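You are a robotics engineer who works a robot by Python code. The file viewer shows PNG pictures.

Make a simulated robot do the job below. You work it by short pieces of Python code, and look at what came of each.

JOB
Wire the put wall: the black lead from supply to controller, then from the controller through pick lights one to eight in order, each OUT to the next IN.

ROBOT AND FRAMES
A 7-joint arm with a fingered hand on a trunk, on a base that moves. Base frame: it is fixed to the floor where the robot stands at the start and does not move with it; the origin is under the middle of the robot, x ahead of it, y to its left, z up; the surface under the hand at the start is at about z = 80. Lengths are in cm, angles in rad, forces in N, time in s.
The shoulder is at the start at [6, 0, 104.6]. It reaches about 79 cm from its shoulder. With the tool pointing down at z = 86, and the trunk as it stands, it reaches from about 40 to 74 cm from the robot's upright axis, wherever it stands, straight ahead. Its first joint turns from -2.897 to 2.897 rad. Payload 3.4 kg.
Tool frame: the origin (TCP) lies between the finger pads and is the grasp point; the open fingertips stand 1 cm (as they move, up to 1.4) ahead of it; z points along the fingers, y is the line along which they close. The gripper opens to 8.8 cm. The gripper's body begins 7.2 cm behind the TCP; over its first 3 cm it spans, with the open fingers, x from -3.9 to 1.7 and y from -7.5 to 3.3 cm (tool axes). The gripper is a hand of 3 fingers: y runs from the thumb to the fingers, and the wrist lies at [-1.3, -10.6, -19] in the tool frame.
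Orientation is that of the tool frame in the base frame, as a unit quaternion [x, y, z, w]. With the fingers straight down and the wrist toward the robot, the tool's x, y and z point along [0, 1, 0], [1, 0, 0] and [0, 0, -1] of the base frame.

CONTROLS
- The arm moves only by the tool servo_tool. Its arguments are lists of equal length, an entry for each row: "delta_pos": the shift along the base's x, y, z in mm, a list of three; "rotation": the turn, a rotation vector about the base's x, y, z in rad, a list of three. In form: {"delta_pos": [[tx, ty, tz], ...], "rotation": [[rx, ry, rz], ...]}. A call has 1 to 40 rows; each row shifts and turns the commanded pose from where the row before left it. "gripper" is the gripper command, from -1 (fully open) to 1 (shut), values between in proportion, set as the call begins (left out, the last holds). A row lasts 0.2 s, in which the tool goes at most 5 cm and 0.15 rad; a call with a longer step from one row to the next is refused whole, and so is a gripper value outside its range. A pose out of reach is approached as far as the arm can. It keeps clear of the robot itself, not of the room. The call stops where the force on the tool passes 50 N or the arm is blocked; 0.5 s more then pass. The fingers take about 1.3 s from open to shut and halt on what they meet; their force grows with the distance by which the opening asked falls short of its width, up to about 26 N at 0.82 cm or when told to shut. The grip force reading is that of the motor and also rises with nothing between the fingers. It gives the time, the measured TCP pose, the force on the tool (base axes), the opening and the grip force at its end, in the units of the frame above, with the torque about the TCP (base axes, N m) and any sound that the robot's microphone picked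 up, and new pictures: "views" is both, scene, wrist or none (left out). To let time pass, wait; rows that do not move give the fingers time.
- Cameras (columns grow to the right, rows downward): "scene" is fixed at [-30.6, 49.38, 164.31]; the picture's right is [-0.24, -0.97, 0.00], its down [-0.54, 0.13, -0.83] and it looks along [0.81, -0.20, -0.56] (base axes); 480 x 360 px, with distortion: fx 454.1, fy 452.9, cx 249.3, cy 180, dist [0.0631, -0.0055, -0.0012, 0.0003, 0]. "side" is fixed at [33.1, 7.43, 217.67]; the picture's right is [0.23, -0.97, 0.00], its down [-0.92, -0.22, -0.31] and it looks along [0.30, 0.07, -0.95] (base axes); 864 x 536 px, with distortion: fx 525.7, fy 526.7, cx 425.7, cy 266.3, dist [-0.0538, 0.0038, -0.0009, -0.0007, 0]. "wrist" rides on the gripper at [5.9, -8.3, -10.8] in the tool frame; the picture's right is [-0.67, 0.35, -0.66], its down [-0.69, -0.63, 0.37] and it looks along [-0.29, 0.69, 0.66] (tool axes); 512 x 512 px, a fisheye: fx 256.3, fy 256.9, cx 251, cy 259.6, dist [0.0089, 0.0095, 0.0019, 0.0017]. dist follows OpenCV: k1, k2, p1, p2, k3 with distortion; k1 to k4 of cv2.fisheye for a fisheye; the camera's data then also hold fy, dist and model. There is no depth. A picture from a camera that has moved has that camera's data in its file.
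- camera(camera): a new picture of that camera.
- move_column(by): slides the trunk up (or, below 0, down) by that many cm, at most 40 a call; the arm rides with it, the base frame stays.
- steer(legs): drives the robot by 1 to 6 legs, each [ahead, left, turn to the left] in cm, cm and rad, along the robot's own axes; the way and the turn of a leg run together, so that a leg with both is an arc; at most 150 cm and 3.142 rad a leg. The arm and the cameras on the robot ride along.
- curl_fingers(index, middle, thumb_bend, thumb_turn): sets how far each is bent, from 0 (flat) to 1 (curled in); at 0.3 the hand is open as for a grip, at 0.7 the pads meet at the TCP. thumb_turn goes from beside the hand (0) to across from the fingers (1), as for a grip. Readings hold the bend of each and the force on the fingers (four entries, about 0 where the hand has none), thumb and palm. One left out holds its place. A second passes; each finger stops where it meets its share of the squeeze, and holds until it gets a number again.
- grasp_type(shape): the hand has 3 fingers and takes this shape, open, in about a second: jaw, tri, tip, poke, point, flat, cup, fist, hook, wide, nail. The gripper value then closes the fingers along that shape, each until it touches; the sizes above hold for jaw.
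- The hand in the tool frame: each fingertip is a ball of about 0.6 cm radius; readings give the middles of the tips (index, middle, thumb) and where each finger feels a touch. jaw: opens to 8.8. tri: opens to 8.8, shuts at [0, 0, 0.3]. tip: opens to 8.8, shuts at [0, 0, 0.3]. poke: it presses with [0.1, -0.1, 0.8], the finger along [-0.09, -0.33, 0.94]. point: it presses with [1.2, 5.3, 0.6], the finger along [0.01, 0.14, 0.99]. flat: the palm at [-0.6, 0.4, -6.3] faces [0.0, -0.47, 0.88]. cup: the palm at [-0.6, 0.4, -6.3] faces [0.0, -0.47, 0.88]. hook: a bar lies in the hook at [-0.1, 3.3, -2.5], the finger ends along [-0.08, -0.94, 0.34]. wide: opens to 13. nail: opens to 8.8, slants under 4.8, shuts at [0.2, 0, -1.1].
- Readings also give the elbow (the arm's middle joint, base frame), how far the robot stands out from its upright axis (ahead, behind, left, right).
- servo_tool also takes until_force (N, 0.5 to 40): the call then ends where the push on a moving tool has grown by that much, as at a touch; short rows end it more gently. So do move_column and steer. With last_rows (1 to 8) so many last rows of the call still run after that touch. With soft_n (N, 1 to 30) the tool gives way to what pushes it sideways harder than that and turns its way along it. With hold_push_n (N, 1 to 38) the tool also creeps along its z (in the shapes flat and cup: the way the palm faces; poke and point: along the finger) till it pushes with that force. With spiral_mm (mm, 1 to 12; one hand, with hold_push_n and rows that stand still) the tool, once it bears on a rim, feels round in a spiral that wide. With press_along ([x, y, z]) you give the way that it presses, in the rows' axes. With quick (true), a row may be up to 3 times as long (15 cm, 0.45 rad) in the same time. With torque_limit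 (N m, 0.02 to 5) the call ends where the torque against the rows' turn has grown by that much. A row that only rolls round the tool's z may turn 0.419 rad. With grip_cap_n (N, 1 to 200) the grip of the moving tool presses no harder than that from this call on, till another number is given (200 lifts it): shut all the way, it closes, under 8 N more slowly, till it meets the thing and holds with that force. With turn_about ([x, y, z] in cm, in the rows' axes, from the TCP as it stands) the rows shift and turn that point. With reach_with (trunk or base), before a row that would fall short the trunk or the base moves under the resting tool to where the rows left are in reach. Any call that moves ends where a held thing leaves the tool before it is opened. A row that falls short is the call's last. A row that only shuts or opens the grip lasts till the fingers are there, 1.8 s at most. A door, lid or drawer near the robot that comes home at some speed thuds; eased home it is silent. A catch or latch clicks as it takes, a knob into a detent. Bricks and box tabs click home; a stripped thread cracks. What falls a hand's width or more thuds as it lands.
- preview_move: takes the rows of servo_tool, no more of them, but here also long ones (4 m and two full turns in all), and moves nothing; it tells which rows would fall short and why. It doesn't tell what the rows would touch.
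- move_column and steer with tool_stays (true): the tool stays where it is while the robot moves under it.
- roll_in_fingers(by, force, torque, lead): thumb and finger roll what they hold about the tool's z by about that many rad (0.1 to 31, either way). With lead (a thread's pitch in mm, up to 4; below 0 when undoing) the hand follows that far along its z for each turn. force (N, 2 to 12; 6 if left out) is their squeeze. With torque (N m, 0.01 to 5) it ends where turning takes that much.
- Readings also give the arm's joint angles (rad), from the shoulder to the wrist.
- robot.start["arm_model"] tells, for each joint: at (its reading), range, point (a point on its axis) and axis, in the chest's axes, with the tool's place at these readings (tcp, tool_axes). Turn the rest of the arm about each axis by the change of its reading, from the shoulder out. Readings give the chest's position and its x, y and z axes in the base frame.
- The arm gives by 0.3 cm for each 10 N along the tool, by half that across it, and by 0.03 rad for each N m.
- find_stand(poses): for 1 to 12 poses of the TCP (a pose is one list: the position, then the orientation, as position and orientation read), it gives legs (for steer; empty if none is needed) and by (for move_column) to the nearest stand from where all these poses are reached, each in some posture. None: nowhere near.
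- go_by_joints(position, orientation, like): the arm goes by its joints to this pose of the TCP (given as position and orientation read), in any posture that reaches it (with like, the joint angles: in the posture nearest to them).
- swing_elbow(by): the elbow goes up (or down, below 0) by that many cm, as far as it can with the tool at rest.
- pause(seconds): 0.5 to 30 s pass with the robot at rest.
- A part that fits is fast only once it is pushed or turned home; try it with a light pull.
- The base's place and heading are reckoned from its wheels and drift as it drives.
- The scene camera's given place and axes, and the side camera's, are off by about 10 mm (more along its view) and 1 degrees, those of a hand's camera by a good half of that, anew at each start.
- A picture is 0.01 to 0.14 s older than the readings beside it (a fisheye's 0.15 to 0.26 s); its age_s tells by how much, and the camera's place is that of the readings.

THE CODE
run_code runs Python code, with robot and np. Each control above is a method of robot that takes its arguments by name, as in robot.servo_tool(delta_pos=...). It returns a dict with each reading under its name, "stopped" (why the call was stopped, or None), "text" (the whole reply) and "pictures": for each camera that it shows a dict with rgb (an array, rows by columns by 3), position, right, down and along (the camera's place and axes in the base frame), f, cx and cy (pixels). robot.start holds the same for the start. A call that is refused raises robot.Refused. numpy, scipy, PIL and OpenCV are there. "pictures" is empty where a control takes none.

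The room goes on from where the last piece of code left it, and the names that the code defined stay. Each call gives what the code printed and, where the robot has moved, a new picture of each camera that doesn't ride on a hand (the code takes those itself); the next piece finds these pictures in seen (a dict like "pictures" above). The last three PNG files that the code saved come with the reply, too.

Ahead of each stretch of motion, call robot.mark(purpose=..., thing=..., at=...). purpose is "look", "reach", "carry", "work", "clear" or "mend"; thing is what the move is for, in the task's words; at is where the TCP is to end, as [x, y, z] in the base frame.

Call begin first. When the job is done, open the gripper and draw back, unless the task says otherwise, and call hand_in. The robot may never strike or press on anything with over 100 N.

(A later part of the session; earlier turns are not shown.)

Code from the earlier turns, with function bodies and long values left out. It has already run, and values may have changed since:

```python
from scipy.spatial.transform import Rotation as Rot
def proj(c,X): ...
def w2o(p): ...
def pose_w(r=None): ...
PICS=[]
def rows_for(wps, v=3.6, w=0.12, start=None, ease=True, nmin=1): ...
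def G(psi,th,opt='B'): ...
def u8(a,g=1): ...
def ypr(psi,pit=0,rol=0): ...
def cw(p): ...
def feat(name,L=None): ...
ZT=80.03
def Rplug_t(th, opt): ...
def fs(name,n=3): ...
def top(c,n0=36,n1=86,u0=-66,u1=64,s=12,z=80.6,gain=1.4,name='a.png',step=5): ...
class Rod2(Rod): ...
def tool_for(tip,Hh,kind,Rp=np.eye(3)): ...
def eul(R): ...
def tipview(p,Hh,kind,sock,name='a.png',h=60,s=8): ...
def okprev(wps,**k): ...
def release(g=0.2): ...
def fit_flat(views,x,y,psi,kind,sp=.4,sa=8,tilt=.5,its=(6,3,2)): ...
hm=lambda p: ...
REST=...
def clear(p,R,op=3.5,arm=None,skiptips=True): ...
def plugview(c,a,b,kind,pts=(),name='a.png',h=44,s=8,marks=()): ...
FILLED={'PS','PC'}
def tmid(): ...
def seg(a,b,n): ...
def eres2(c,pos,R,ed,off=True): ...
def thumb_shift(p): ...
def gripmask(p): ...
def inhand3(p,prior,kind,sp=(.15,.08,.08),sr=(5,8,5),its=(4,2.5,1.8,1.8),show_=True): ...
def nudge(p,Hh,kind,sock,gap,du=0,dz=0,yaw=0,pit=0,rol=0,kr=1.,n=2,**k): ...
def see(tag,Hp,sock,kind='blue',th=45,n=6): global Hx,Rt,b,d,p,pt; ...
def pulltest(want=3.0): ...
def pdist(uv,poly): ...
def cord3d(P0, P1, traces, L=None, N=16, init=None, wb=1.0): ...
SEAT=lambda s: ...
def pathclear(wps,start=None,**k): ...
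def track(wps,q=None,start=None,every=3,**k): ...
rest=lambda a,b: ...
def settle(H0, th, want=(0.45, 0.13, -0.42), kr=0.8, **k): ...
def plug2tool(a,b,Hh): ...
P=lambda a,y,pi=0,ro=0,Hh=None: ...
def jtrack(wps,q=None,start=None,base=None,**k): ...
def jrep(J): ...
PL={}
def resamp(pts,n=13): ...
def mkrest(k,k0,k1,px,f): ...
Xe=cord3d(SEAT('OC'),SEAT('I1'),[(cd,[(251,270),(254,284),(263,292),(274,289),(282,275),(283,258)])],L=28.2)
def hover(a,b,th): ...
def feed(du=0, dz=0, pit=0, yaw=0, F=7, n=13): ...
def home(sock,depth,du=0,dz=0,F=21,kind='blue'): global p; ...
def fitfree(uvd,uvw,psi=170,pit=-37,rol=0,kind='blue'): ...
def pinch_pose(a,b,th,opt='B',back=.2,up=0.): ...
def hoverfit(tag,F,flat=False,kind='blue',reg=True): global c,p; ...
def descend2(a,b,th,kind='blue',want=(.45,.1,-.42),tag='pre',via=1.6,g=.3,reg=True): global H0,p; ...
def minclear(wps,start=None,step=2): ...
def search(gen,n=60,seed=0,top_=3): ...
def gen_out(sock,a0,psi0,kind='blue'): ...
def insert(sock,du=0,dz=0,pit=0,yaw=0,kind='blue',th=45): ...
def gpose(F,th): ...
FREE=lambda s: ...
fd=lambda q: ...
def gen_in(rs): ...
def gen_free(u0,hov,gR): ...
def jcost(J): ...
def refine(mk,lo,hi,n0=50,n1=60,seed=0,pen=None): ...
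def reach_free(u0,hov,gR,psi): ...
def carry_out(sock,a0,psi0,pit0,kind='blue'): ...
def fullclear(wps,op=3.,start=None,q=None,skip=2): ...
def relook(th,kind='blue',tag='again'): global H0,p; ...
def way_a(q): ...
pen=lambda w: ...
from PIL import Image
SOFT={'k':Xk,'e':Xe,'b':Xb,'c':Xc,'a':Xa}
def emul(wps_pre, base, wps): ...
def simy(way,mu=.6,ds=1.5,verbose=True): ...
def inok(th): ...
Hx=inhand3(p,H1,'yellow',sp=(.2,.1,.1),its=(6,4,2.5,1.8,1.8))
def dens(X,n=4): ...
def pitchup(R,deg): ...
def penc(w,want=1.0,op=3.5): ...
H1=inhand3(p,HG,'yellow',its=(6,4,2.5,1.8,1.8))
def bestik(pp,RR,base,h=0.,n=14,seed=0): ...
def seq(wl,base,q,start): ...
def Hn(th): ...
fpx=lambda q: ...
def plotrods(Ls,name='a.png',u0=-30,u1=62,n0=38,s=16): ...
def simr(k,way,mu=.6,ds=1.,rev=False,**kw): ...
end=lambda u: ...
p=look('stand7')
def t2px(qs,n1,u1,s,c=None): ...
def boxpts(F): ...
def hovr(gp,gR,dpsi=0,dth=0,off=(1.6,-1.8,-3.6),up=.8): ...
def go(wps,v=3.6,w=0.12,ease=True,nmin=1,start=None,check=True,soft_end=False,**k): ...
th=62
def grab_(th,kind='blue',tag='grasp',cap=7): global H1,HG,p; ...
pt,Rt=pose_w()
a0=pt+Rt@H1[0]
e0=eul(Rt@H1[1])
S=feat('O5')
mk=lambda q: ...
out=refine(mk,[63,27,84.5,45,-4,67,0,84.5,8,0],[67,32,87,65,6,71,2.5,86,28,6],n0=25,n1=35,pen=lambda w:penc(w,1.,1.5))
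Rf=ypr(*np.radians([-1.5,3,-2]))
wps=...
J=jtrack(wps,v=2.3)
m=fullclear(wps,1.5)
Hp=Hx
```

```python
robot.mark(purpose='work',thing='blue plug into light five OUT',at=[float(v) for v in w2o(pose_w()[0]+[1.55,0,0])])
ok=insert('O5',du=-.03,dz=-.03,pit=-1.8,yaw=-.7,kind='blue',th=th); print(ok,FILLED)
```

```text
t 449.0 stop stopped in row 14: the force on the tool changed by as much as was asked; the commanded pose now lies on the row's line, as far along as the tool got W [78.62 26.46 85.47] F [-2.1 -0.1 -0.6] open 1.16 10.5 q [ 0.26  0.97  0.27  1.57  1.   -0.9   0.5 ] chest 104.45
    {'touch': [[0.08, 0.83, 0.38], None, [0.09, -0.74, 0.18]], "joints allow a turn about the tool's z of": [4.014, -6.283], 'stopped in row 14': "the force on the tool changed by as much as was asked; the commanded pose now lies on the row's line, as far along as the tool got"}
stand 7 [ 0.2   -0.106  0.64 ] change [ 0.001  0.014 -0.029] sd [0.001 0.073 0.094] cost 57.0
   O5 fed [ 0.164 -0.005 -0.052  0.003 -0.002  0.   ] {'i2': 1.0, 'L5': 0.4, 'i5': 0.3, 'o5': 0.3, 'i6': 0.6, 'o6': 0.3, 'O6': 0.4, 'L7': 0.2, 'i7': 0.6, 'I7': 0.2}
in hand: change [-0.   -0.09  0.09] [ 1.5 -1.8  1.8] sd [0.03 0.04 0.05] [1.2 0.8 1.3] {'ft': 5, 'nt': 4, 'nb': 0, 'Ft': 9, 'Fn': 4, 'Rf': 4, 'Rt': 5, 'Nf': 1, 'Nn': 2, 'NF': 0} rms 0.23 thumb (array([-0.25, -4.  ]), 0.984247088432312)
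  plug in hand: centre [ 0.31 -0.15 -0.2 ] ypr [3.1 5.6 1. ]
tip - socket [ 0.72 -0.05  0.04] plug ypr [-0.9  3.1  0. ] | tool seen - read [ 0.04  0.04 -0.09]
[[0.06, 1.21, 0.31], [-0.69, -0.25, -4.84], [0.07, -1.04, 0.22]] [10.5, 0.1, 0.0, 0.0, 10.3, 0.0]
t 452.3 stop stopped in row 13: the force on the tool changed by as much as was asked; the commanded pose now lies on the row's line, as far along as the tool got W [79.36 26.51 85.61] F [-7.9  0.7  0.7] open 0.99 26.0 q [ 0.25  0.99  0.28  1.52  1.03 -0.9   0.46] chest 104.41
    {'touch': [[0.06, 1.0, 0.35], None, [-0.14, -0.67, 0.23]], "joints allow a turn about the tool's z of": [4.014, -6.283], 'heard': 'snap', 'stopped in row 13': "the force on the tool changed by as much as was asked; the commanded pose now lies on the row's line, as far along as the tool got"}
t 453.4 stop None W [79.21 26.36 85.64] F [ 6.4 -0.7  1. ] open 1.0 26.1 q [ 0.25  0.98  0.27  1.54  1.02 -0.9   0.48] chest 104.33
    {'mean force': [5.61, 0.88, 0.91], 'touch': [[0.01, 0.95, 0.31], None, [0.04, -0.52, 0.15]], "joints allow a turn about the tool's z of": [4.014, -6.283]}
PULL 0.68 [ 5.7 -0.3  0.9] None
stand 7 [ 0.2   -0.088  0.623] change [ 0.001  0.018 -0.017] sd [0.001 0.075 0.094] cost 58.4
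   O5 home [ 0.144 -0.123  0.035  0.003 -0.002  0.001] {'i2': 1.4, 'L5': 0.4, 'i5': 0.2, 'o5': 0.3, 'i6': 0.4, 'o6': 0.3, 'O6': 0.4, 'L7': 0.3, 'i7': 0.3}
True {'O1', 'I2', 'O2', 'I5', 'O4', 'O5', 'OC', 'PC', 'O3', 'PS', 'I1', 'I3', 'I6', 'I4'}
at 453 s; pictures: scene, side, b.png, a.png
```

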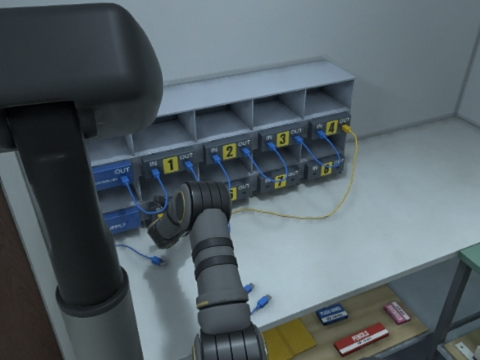

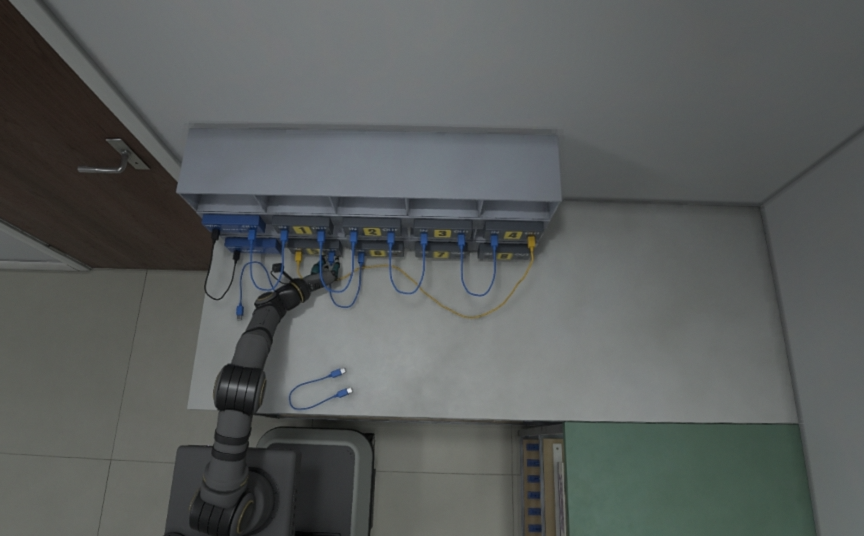

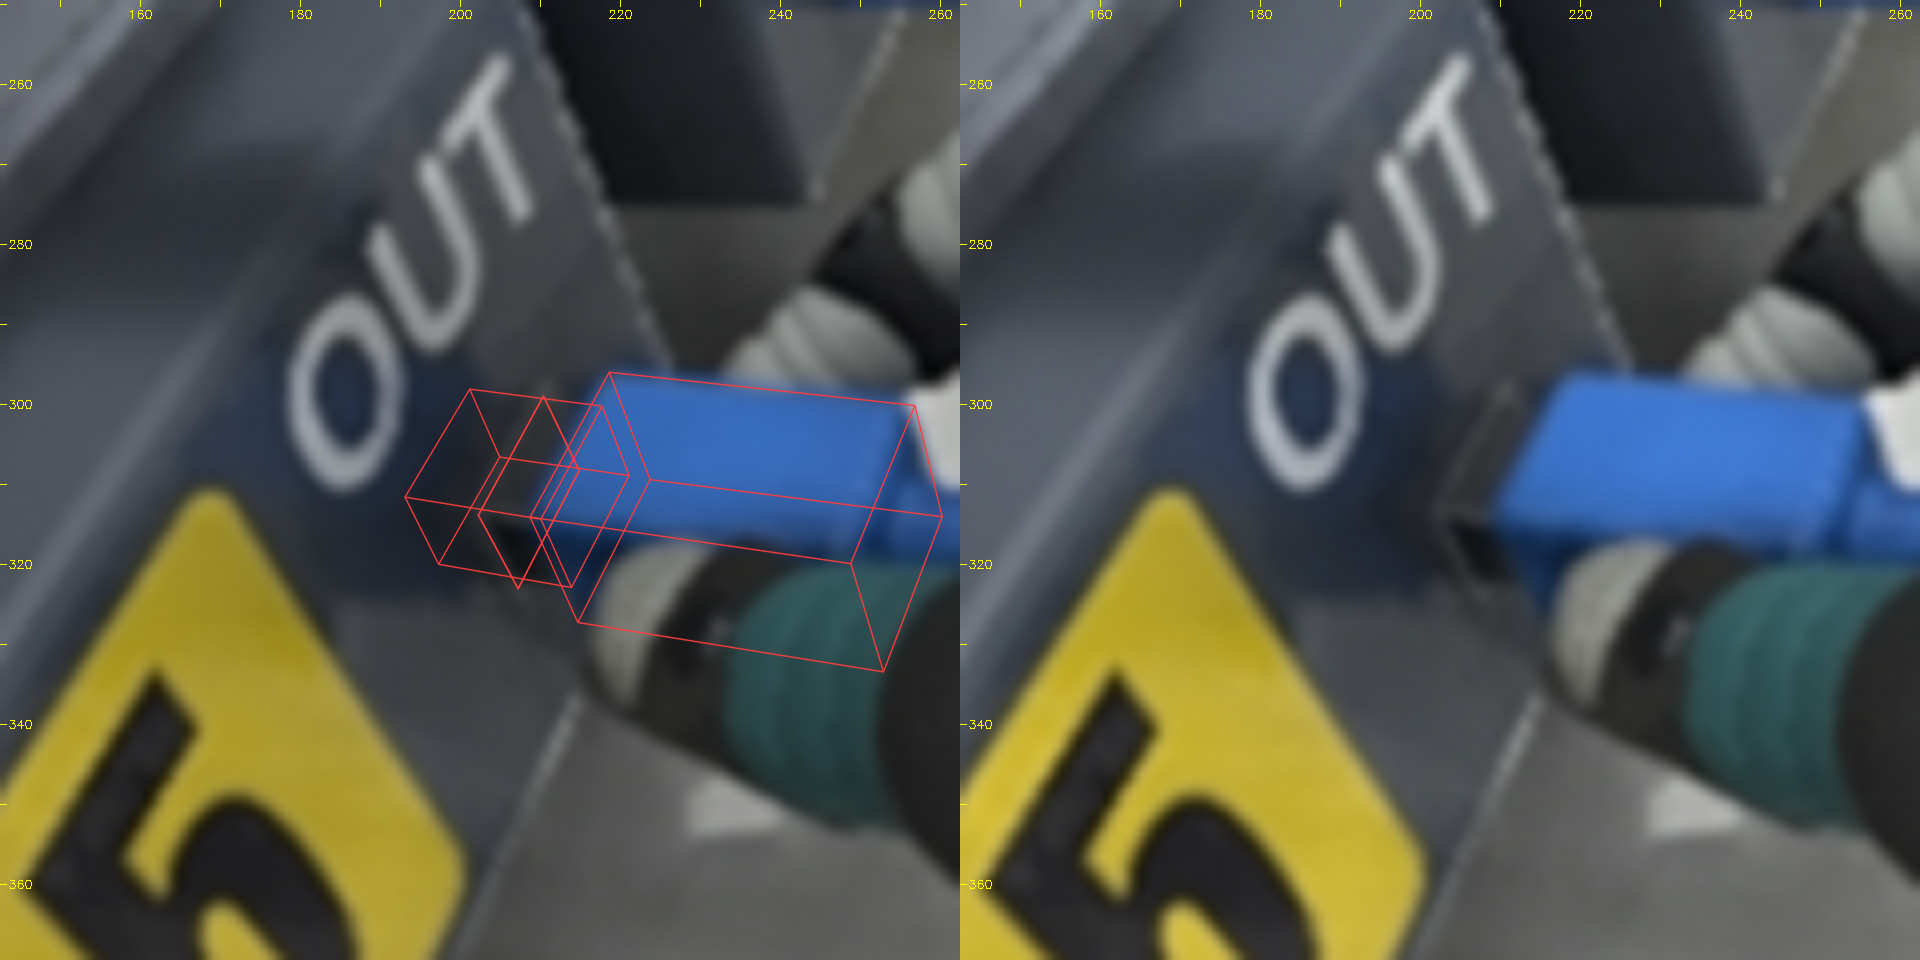

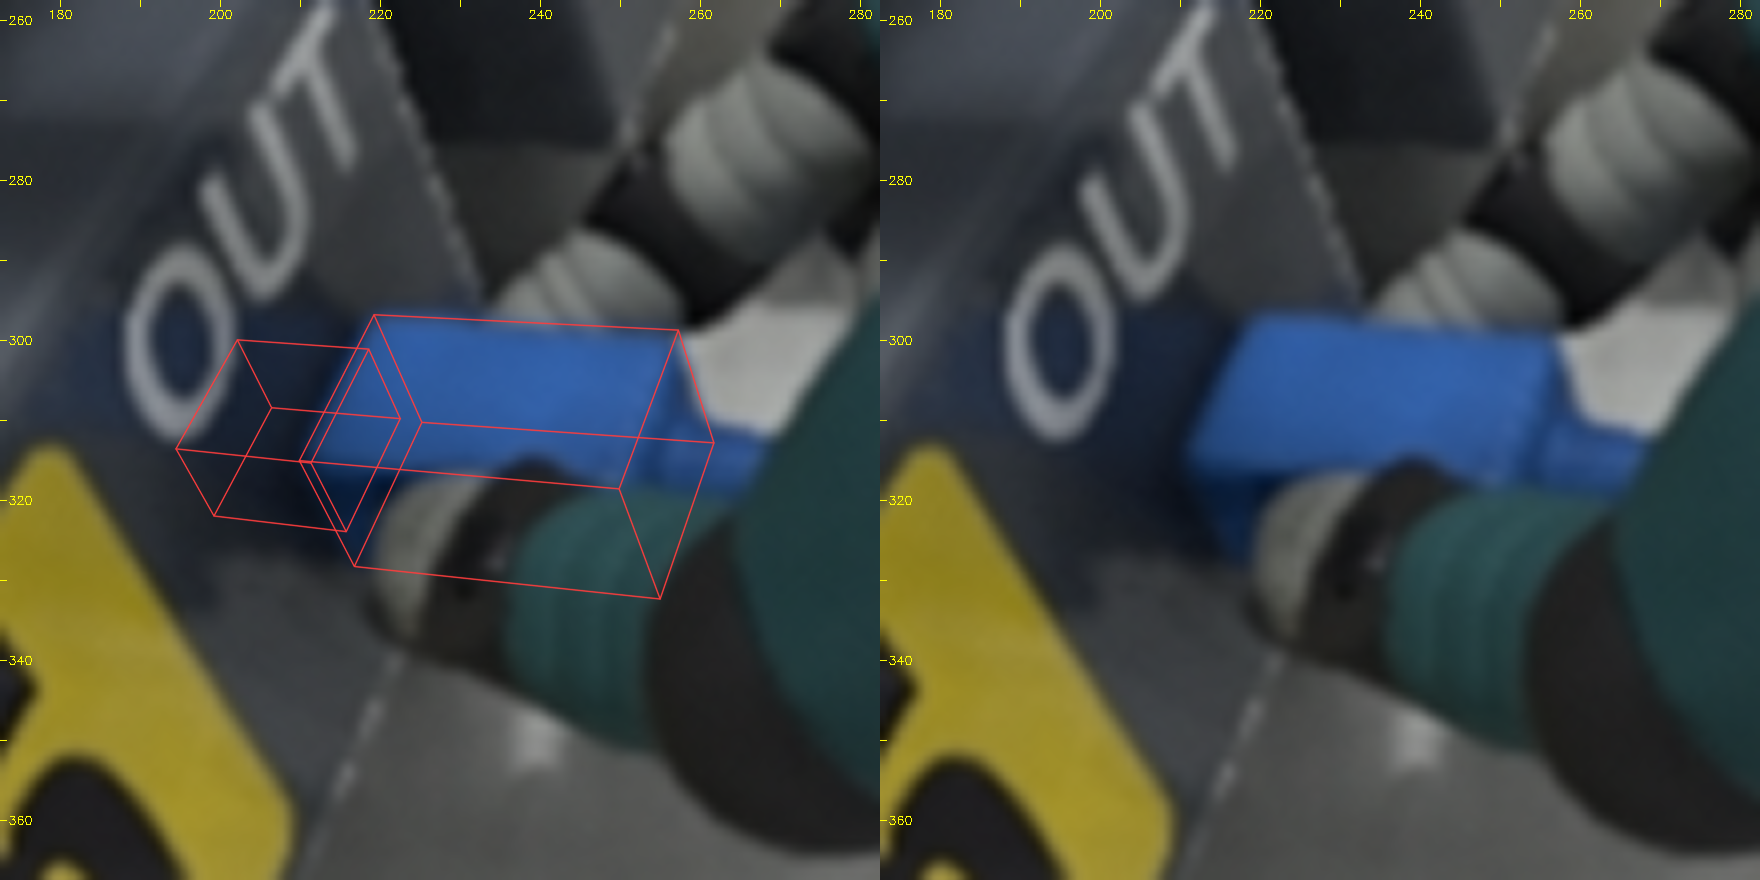

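```python
ims=[]
for q_ in PICS[-14:]:
    cc=cw(q_); uv=proj(cc,np.array([PL['d1'][0],PL['d2'][0]])); print(q_['tag'],uv.round(0).tolist(),np.linalg.norm(cc['position']-PL['d1'][0]).round(0))
sel=[q_ for q_ in PICS[-14:] if q_['tag'] in ('f1 hover','f1 grasp','grasp','f1 pre')][-3:]
for q_ in sel[:2]:
    cc=cw(q_); ims.append(np.vstack([plugview(cc,*PL[k],'blue',(),None,h=26,s=8) for k in ('d1','d2')]))
Image.fromarray(np.hstack(ims)).save('a.png')
Image.fromarray(u8(sel[0]['flt'],1.4)).resize((1024,1024)).save('b.png')
```

```text
grasp [[32.0, 553.0], [242.0, 715.0]] 19.0
I6 front [[294.0, 786.0], [286.0, 1084.0]] 20.0
I6 near [[313.0, 760.0], [313.0, 1023.0]] 21.0
I6 near2 [[313.0, 761.0], [313.0, 1025.0]] 21.0
I6 fed [[326.0, 765.0], [323.0, 1023.0]] 22.0
I6 home [[340.0, 766.0], [339.0, 1025.0]] 22.0
f1 hover [[217.0, 263.0], [145.0, 267.0]] 27.0
f1 pre [[221.0, 246.0], [141.0, 248.0]] 23.0
again [[222.0, 240.0], [142.0, 243.0]] 23.0
grasp [[222.0, 240.0], [142.0, 243.0]] 23.0
O5 front [[350.0, 616.0], [356.0, 918.0]] 15.0
O5 near [[371.0, 613.0], [389.0, 905.0]] 16.0
O5 fed [[396.0, 612.0], [424.0, 898.0]] 17.0
O5 home [[410.0, 610.0], [443.0, 894.0]] 17.0
at 453 s; pictures: a.png, b.png
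```

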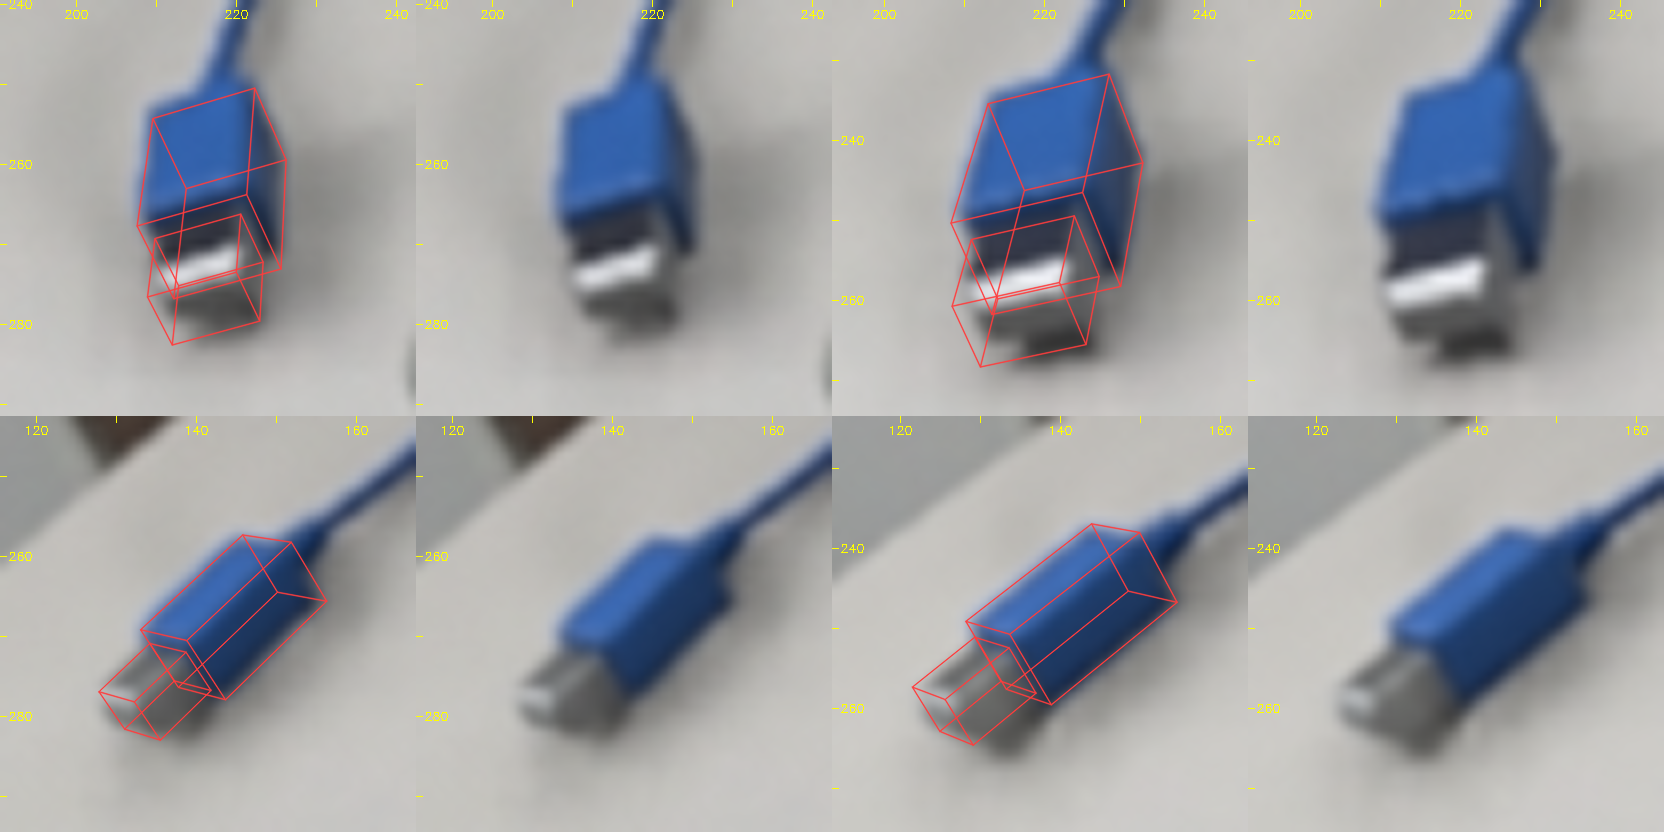

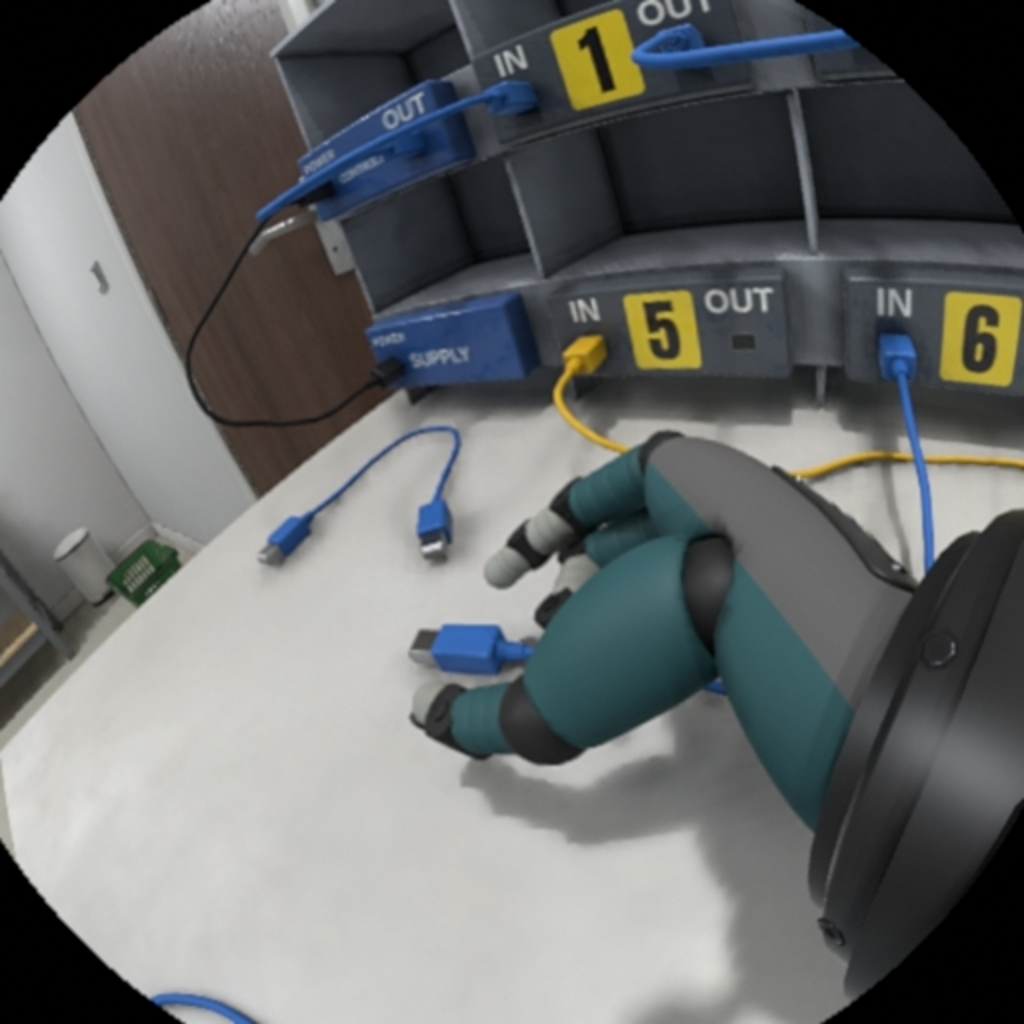

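```python
for k in ('d1','d2'):
    a,b,eds,x,sd,rms=fit_flat([(cw(q_),hm(q_)) for q_ in sel[:2]],PL[k][0][0],PL[k][0][1],eul(PL[k][1])[0],'blue',sp=.5,sa=8,its=(4,3,2,1.5)); print(k,a.round(2),eul(b).round(1),rms); PL[k]=(a,b)
fpx=lambda q:np.array([84-q[1]/26,60-q[0]/26])
dpts=np.array([(PL['d2'][0]-1.3*PL['d2'][1][:,0])[:2]]+[fpx(q_) for q_ in [(232,410),(220,330),(210,250),(218,180),(250,135),(300,125),(345,143),(395,205),(430,280),(465,340)]]+[(PL['d1'][0]-1.3*PL['d1'][1][:,0])[:2]])
def setstate(rd,pts,psi0,psi1):
    r2=Rod2(pts,psi0,psi1,N=rd.N); rd.R=r2.R.copy(); rd.Xp=None; rd.Nf=np.zeros(len(rd.cp))
    rd.c0=np.r_[pts[0]+1.3*np.array([np.cos(np.radians(psi0)),np.sin(np.radians(psi0))]),ZT+.65]; rd.psi0=psi0
    for i in range(2): rd.step(rd.c0,ypr(np.radians(psi0)))
    return rd
def mkrod2(k,rev,mu,pts,psi0,psi1):
    P_,h0,h1=REST[k]
    if rev: P_=P_[::-1]; h0,h1=h1,h0
    rd=Rod2(P_,h0,h1,EI=19,GJ=1,rho=.008,al=.96,mu=mu)
    r2=Rod2(pts,psi0,psi1,N=rd.N); rd.R=r2.R.copy()
    rd.c0=np.r_[pts[0]+1.3*np.array([np.cos(np.radians(psi0)),np.sin(np.radians(psi0))]),ZT+.65]; rd.psi0=psi0
    rd.Nf=np.r_[np.full(rd.N,.008*rd.l[0]),np.zeros(len(rd.cp)-rd.N)]; rd.Nf[rd.N:][rd.cl[rd.N:,2]<-.6]=.25
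    for i in range(2): rd.step(rd.c0,ypr(np.radians(psi0)))
    return rd
def run(rd,way,ds=1.):
    way=[(rd.c0,rd.psi0)]+way; o=[]
    for w0,w1 in zip(way[:-1],way[1:]): rd.path([w0,w1],ds=ds,verbose=False); o.append(rd.nd.copy())
    return o
def swap(rd,k,rev,mu,cend,psiend):
    f_=rd.free(); h=f_[1][0]; dv=lambda a_:np.array([np.cos(np.radians(a_)),np.sin(np.radians(a_))])
    pts=np.vstack([f_[0][:2]-1.3*dv(h),rd.nd[1:-2,:2][::-1],np.array(cend)[:2]-1.3*dv(psiend)])
    return mkrod2(k,rev,mu,pts,h,psiend)
h1=eul(PL['d1'][1])[0]%360; h2=eul(PL['d2'][1])[0]%360; c1=PL['d1'][0]
Ls=[]
for endp,hend in [((58,16),200),((58,16),170),((58,16),140),((57,22),170),((57,22),140),((59,12),150)]:
  for mu in (.33,):
    rd=mkrod2('f',True,mu,resamp(dpts[::-1]),h1,h2)
    o=run(rd,[(c1+[-1,-.5,2],h1),([endp[0]+1,endp[1]+22,83.5],hend+8),([endp[0],endp[1],83],hend),([endp[0],endp[1],80.7],hend)]); f_=rd.free()
    r2=swap(rd,'f',False,mu,[endp[0],endp[1]],hend); c2=r2.c0; hh=r2.psi0
    o2=run(r2,[(c2+[-.3,-1,3.5],hh-8),([61,20,86.5],45),([66,4,85.5],8)]+end(1.3))
    print(endp,hend,mu,'d2',f_[0].round(1),f_[1].round(0),'-> d1',r2.free()[0].round(1),r2.free()[1].round(0))
    if hend in (200,140) and endp==(58,16): Ls+=[o[1],o[-1],o2[-1]]
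plotrods(Ls)
```

```text
d1 [68.43 40.28 80.63] [-142.5    0.    -0.1] 0.33105630165238864
d2 [65.27 51.04 80.6 ] [-177.9   -0.2   -0.2] 0.8636659985110109
len 27.3
(58, 16) 200 0.33 d2 [63.4 36.5 80.7] [112.   0.   0.] -> d1 [57.6 11.4 80.7] [127.  -0.  -0.]
len 27.3
(58, 16) 170 0.33 d2 [65.1 32.5 80.7] [112.   0.   0.] -> d1 [58.3 12.2 80.7] [124.  -0.  -0.]
len 27.3
(58, 16) 140 0.33 d2 [66.1 28.  80.7] [108.   0.   0.] -> d1 [58.9 12.9 80.7] [121.  -0.  -0.]
len 27.3
(57, 22) 170 0.33 d2 [64.2 38.5 80.7] [111.   0.   0.] -> d1 [59.5 13.5 80.7] [118.  -0.  -0.]
len 27.3
(57, 22) 140 0.33 d2 [65.  34.  80.7] [108.   0.   0.] -> d1 [59.9 13.9 80.7] [116.  -0.  -0.]
len 27.3
(59, 12) 150 0.33 d2 [66.9 25.5 80.7] [110.   0.   0.] -> d1 [57.4 11.2 80.7] [128.  -0.  -0.]
at 453 s; pictures: a.png
```

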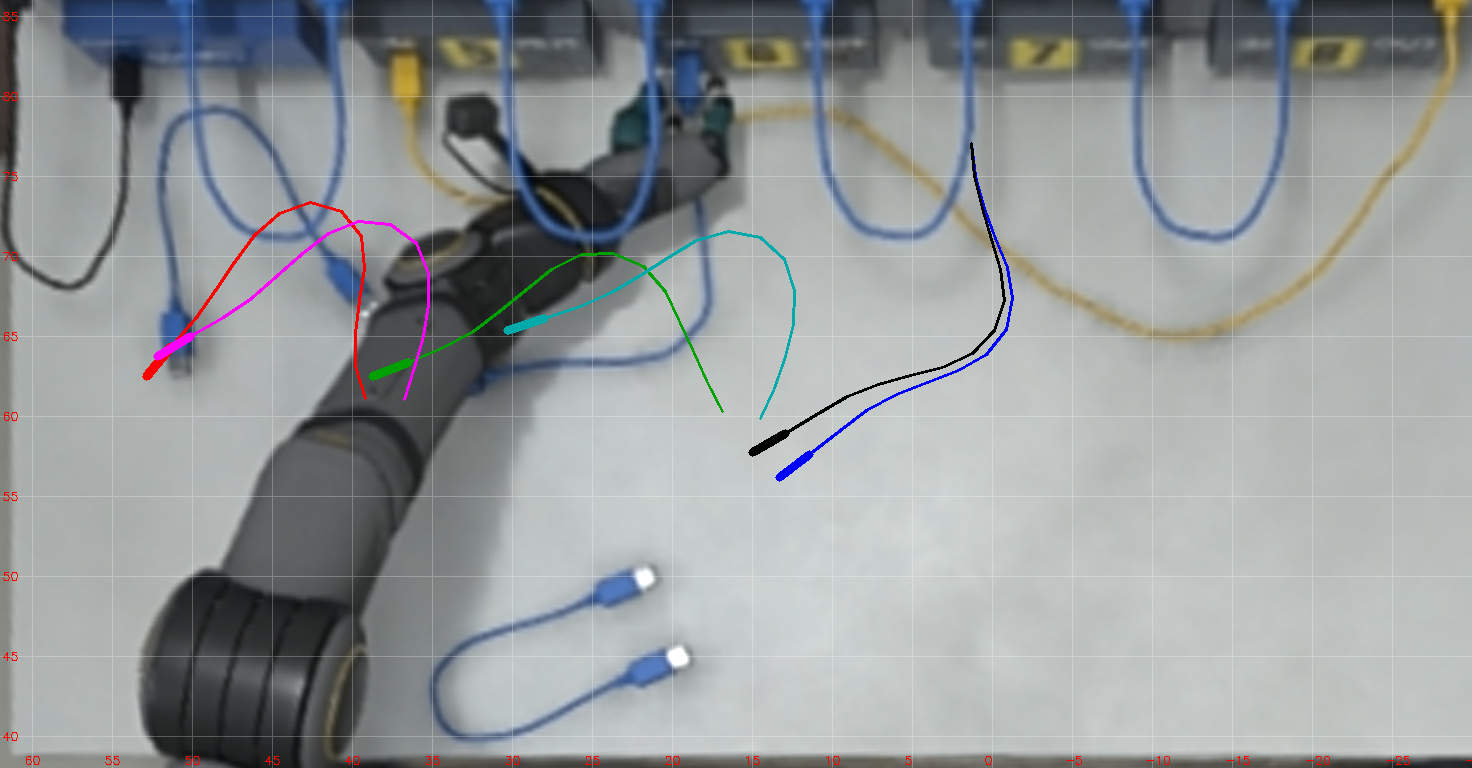

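```python
Ls=[]
for endp,hend in [((58,36),200),((58,36),170),((56,33),200),((56,33),175),((56,33),150),((55,29),190),((55,29),165)]:
  for mu in (.3,.5):
    rd=mkrod2('f',True,mu,resamp(dpts[::-1]),h1,h2)
    o=run(rd,[(c1+[-1.2,-.7,1.6],h1-3),([endp[0]+1,endp[1]+.8,82.3],hend+4),([endp[0],endp[1],80.7],hend)]); f_=rd.free()
    r2=swap(rd,'f',False,mu,[endp[0],endp[1]],hend); c2=r2.c0; hh=r2.psi0
    o2=run(r2,[(c2+[-.6,-1,3.5],hh-10),([60,40,87],70),([60,14,87],70),([64,4.5,86],25)]+end(1.3))
    print(endp,hend,mu,'d2',f_[0].round(1),f_[1].round(0),'bulge',o[-1][o[-1][:,0].argmax()].round(0),'-> d1',r2.free()[0].round(1),r2.free()[1].round(0))
    if (endp,hend,mu)==((56,33),175,.3): Ls+=[o[-1]]+o2[1:4]+[o2[-1]]
plotrods(Ls)
```

```text
len 27.3
(58, 36) 200 0.3 d2 [64.4 51.3 80.7] [130.   0.  -0.] bulge [72. 41. 80.] -> d1 [59.2 12.8 80.7] [119.  -0.  -0.]
len 27.3
(58, 36) 200 0.5 d2 [64.7 51.3 80.7] [131.   0.  -0.] bulge [73. 41. 80.] -> d1 [59.1 14.8 80.7] [120.  -0.  -0.]
len 27.3
(58, 36) 170 0.3 d2 [64.8 50.5 80.7] [121.   0.  -0.] bulge [72. 40. 80.] -> d1 [59.2 12.8 80.7] [119.  -0.  -0.]
len 27.3
(58, 36) 170 0.5 d2 [64.9 50.8 80.7] [123.   0.  -0.] bulge [72. 40. 80.] -> d1 [59.1 14.8 80.7] [120.  -0.  -0.]
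len 27.3
(56, 33) 200 0.3 d2 [64.1 50.9 80.7] [114.   0.  -0.] bulge [70. 40. 80.] -> d1 [59.  12.5 80.7] [120.  -0.  -0.]
len 27.3
(56, 33) 200 0.5 d2 [64.5 51.1 80.7] [115.   0.  -0.] bulge [70. 40. 80.] -> d1 [58.8 14.6 80.7] [122.  -0.  -0.]
len 27.3
(56, 33) 175 0.3 d2 [64.6 49.9 80.7] [108.   0.  -0.] bulge [70. 38. 80.] -> d1 [59.  12.6 80.7] [120.  -0.  -0.]
len 27.3
(56, 33) 175 0.5 d2 [64.8 50.5 80.7] [109.   0.  -0.] bulge [70. 39. 80.] -> d1 [58.8 14.6 80.7] [122.  -0.  -0.]
len 27.3
(56, 33) 150 0.3 d2 [65.  46.5 80.7] [106.   0.   0.] bulge [70. 35. 80.] -> d1 [59.1 12.6 80.7] [120.  -0.  -0.]
len 27.3
(56, 33) 150 0.5 d2 [65.1 49.4 80.7] [100.   0.   0.] bulge [69. 37. 80.] -> d1 [58.8 14.5 80.7] [122.  -0.  -0.]
len 27.3
(55, 29) 190 0.3 d2 [64.1 48.3 80.7] [102.   0.   0.] bulge [69. 36. 80.] -> d1 [58.7 12.2 80.7] [122.  -0.  -0.]
len 27.3
(55, 29) 190 0.5 d2 [64.6 50.  80.7] [96.  0. -0.] bulge [68. 38. 80.] -> d1 [58.7 14.4 80.7] [122.  -0.  -0.]
len 27.3
(55, 29) 165 0.3 d2 [64.6 44.8 80.7] [103.   0.   0.] bulge [69. 33. 80.] -> d1 [58.7 12.3 80.7] [122.  -0.  -0.]
len 27.3
(55, 29) 165 0.5 d2 [64.8 47.4 80.7] [96.  0.  0.] bulge [68. 35. 80.] -> d1 [58.7 14.4 80.7] [122.  -0.  -0.]
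at 453 s; pictures: a.png
```

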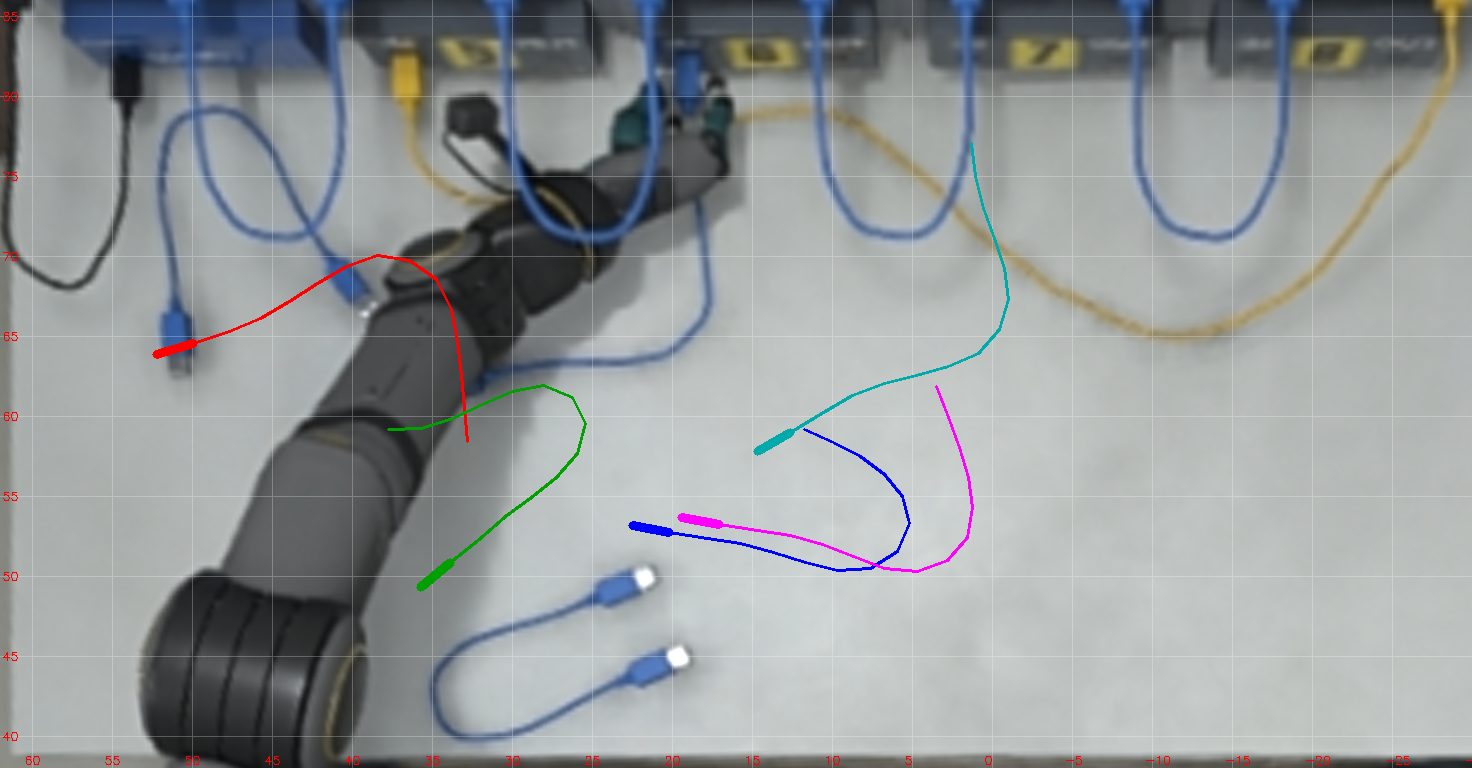

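```python
cs=fs('side',6); csc=fs('scene',6)
im=top(cs,56,86,10,46,s=30,name='a.png')
Xf_=dens([(78.1,26.3,85.3),(75,26.3,85.2),(71,26.3,84.3),(67.3,25.2,83.3),(65.6,22.5,82.8),(66.8,19.6,83.1),(70.5,18.4,84.2),(75,18.3,85.2),(78.1,18.3,85.3)],5)
plotrods([Xf_],'b.png',u0=10,u1=46,n0=56,s=30)
SOFT['f']=Xf_
p0,R0=pose_w(); thb=52
Fb=(PL['d1'][0]*[1,1,0]+[0,0,ZT+.65],ypr(np.radians(eul(PL['d1'][1])[0]+180)))
gR=Fb[1]@Rplug_t(thb,'B').T; gp=Fb[0]-Fb[1]@np.array([.3,.1,-.42]); hov=hovr(gp,gR,-3,0,(1.3,-1.5,-3.2),.7)
mk=lambda q:[(p0+[-2.6,.1,.7],pitchup(R0,9)),(p0+[-8,q[0],q[1]],Rot.from_euler('z',q[2],degrees=True).as_matrix()@pitchup(R0,q[3])),([q[4],q[5],q[6]],G(q[7],q[8])),hov,(gp,gR)]
out=refine(mk,[0,1.2,0,8,64,31,85.5,15,54],[3,2.6,15,18,68,36,88,35,70],n0=25,n1=35,pen=lambda w:penc(w[:-1],1.))
wps=out[0][1]; print(fullclear(wps,3.5),okprev(wps))
```

```text
5.23 [ 0.  1.  9. 11. 67. 33. 86. 21. 59.]
n 12 len 1.86 vmax 0.21 lim 0.26 err 0.01 q [ 0.28  0.77  0.24  2.15  0.1  -0.83  0.92] elbow z min 12.0
    {'hard': 1.1, 'e': -0.4, 'f': 0.5}
5.38 [ 1.  1. 10. 11. 67. 31. 86. 15. 60.]
n 12 len 1.84 vmax 0.2 lim 0.26 err 0.01 q [ 0.29  0.77  0.25  2.15  0.1  -0.83  0.91] elbow z min 12.0
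    {'hard': 1.1, 'e': -0.4, 'f': 0.5}
12 rows: every row is in reach
fingertips at the last pose, as now bent (base frame): [[59.6, 52.8, 80.8], [55.6, 50.3, 83.4], [58.0, 54.1, 80.9]]
{'hard': ((1.1, 2, 't'), 12), 'e': ((-0.7, 22), 3), 'f': ((0.5, 6), 2)} True
at 453 s; pictures: scene, side, a.png, b.png
```

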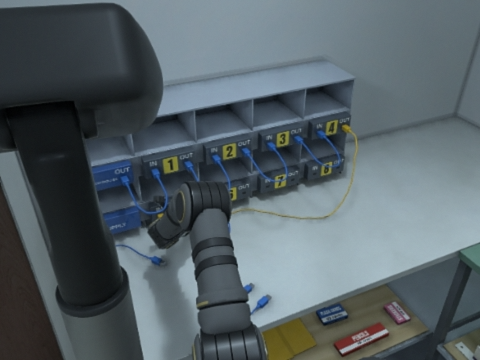

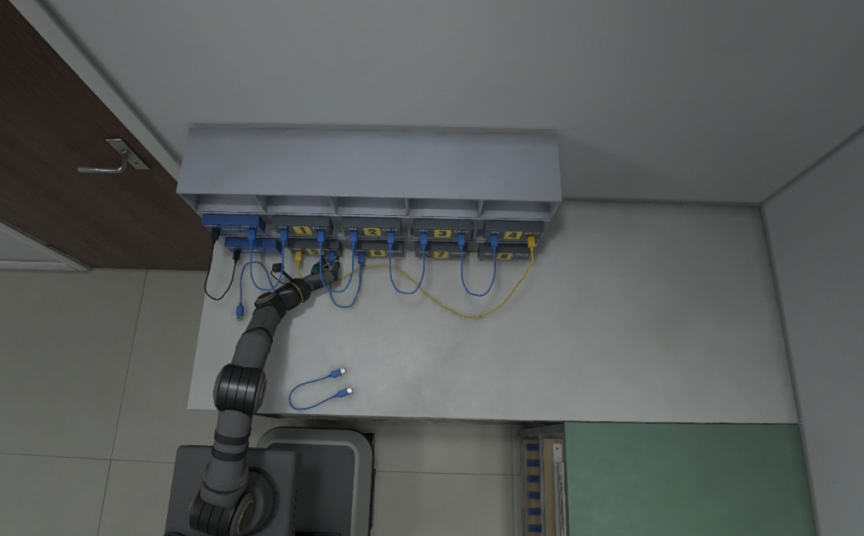

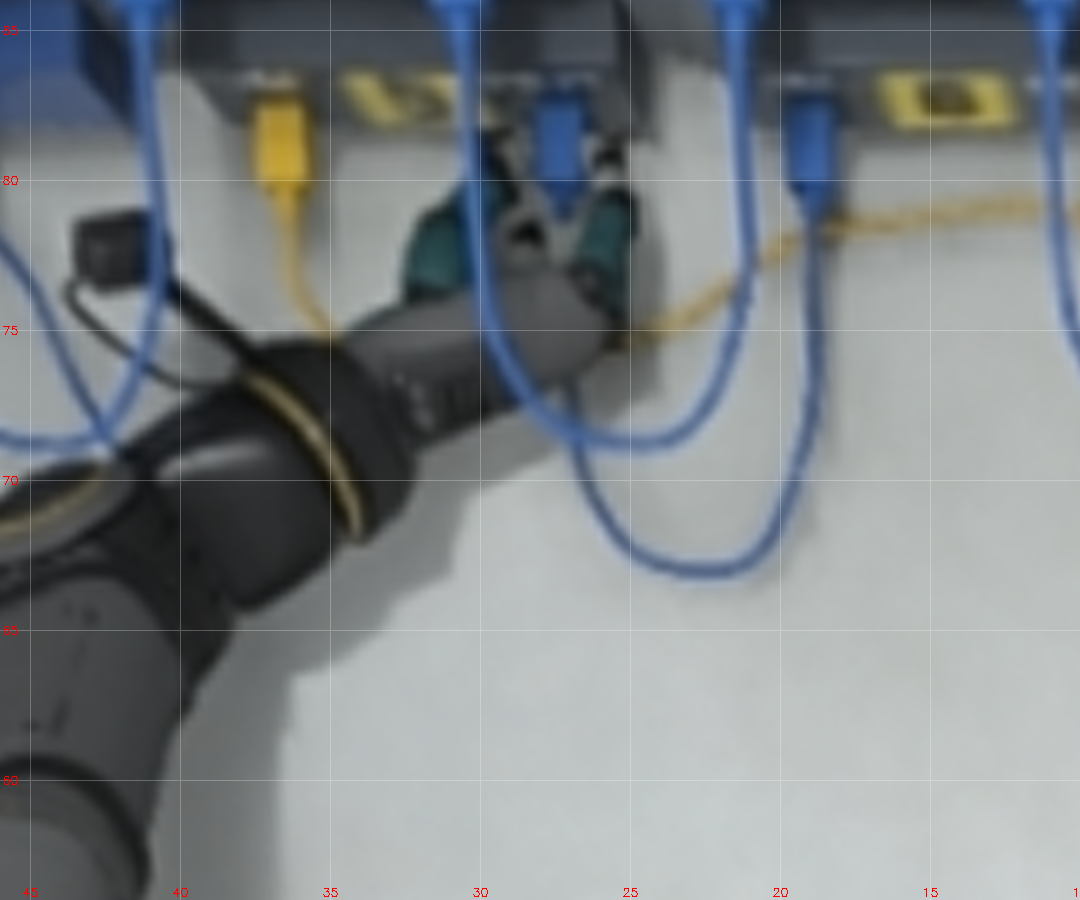

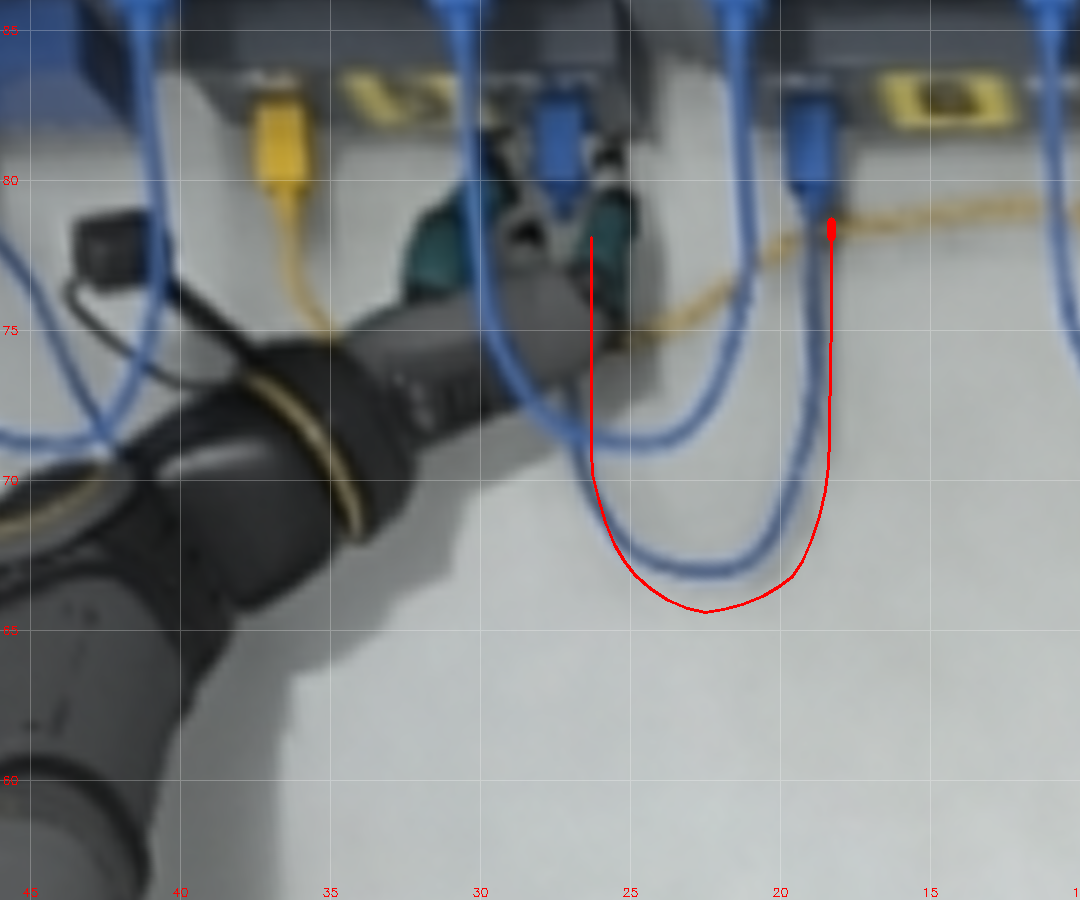

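```python
Rx=lambda d_:Rot.from_euler('x',d_,degrees=True).as_matrix(); Rz=lambda d_:Rot.from_euler('z',d_,degrees=True).as_matrix()
mk=lambda q:[(p0+[-2.6,.1,q[9]],Rx(q[10]*.5)@pitchup(R0,8)),(p0+[-8.5,q[0],q[1]],Rz(q[2])@Rx(q[10])@pitchup(R0,q[3])),([q[4],q[5],q[6]],G(q[7],q[8])),hov,(gp,gR)]
def penf(w,want=.5,op=3.5,skip=1):
    dp,dr,PP,RR=rows_for(w,v=1.8,w=.06); m={}
    for x,R in list(zip(PP,RR.as_matrix()))[skip:]:
        for kk,vv in clear(x,R,op).items(): m[kk]=min(m.get(kk,9),vv[0])
    return sum(3*max(0,want-v) for k,v in m.items())
out=refine(mk,[0,.3,0,8,64,31,85.3,15,56,.2,-7],[1.5,1.6,12,18,68,35,87,32,70,.8,0],n0=25,n1=40,pen=lambda w:penf(w[:-1],.4,skip=4))
wps=out[0][1]; m=fullclear(wps,3.5); print(m)
assert min(v[0][0] for v in m.values())>-.3
robot.mark(purpose='clear',thing='blue plug in light five OUT',at=[float(v) for v in w2o(wps[1][0])])
release(0.2)
robot.mark(purpose='reach',thing='nearer plug of the blue lead that points away from the wall',at=[float(v) for v in w2o(gp)])
go(wps[:-1],v=3.,gripper=0.1,soft_end=True)
a,b=hoverfit('d1 hover',PL['d1'],flat=True,kind='blue')
```

```text
3.82 [ 1.  0.  8. 10. 68. 33. 86. 24. 67.  0. -7.]
n 13 len 2.21 vmax 0.18 lim 0.26 err 0.01 q [ 0.23  0.76  0.18  2.15  0.09 -0.82  0.96] elbow z min 12.0
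    {'hard': 2.2, 'e': 0.5, 'y': 1.9, 'f': 0.2}
3.85 [ 2.  0.  9. 10. 68. 33. 86. 24. 68.  0. -7.]
n 13 len 2.22 vmax 0.18 lim 0.26 err 0.01 q [ 0.22  0.76  0.18  2.15  0.09 -0.82  0.97] elbow z min 12.0
    {'hard': 2.2, 'e': 0.5, 'y': 1.9, 'f': 0.2}
{'hard': ((1.1, 2, 't'), 13), 'e': ((0.1, 22), 3), 'y': ((1.8, 13), 3), 'f': ((0.2, 6), 2)}
t 455.8 stop None W [79.24 26.35 85.65] F [ 0.5  0.2 -0.6] open 3.45 0.1 q [ 0.25  0.98  0.27  1.53  1.03 -0.9   0.47] chest 104.37
    {'mean force': [0.55, 0.05, 0.15], "joints allow a turn about the tool's z of": [4.014, -6.283]}
t 458.8 stop None W [65.74 40.39 84.59] F [-0.4  0.3 -0.4] open 3.83 0.0 q [ 0.2   0.58  0.19  2.31  0.21 -0.82  0.95] chest 104.37
    {"joints allow a turn about the tool's z of": [0.698, -5.411]}
   err [-0.25  0.11 -0.2 ] [-0.11 -0.09 -0.  ]
stand 7 [ 0.199 -0.167  0.73 ] change [-0.001 -0.079  0.107] sd [0.001 0.072 0.086] cost 63.8
   d1 hover [-0.08  -0.035 -0.047  0.003  0.001 -0.001] {'i1': 0.6, 'o1': 0.2, 'i2': 0.3, 'o2': 0.3, 'i3': 0.3, 'o3': 0.4, 'L5': 0.4, 'i5': 0.3, 'o5': 0.3, 'i6': 0.2, 'o6': 0.2, 'O6': 0.4, 'L7': 0.1, 'i7': 0.3, 'o7': 0.0, 'I7': 0.2, 'O7': 0.1, 'L8': 0.1, 'oC': 0.2, 'pS': 0.1}
[68.35 40.29 80.66] [-142.9    0.    -0.1] [ 0.06 -0.05 -0.02 -0.06 -0.02 -0.38] [0.03 0.04 0.05 0.49 0.49 0.97] 0.46 38
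at 459 s; pictures: scene, side, a.png
```

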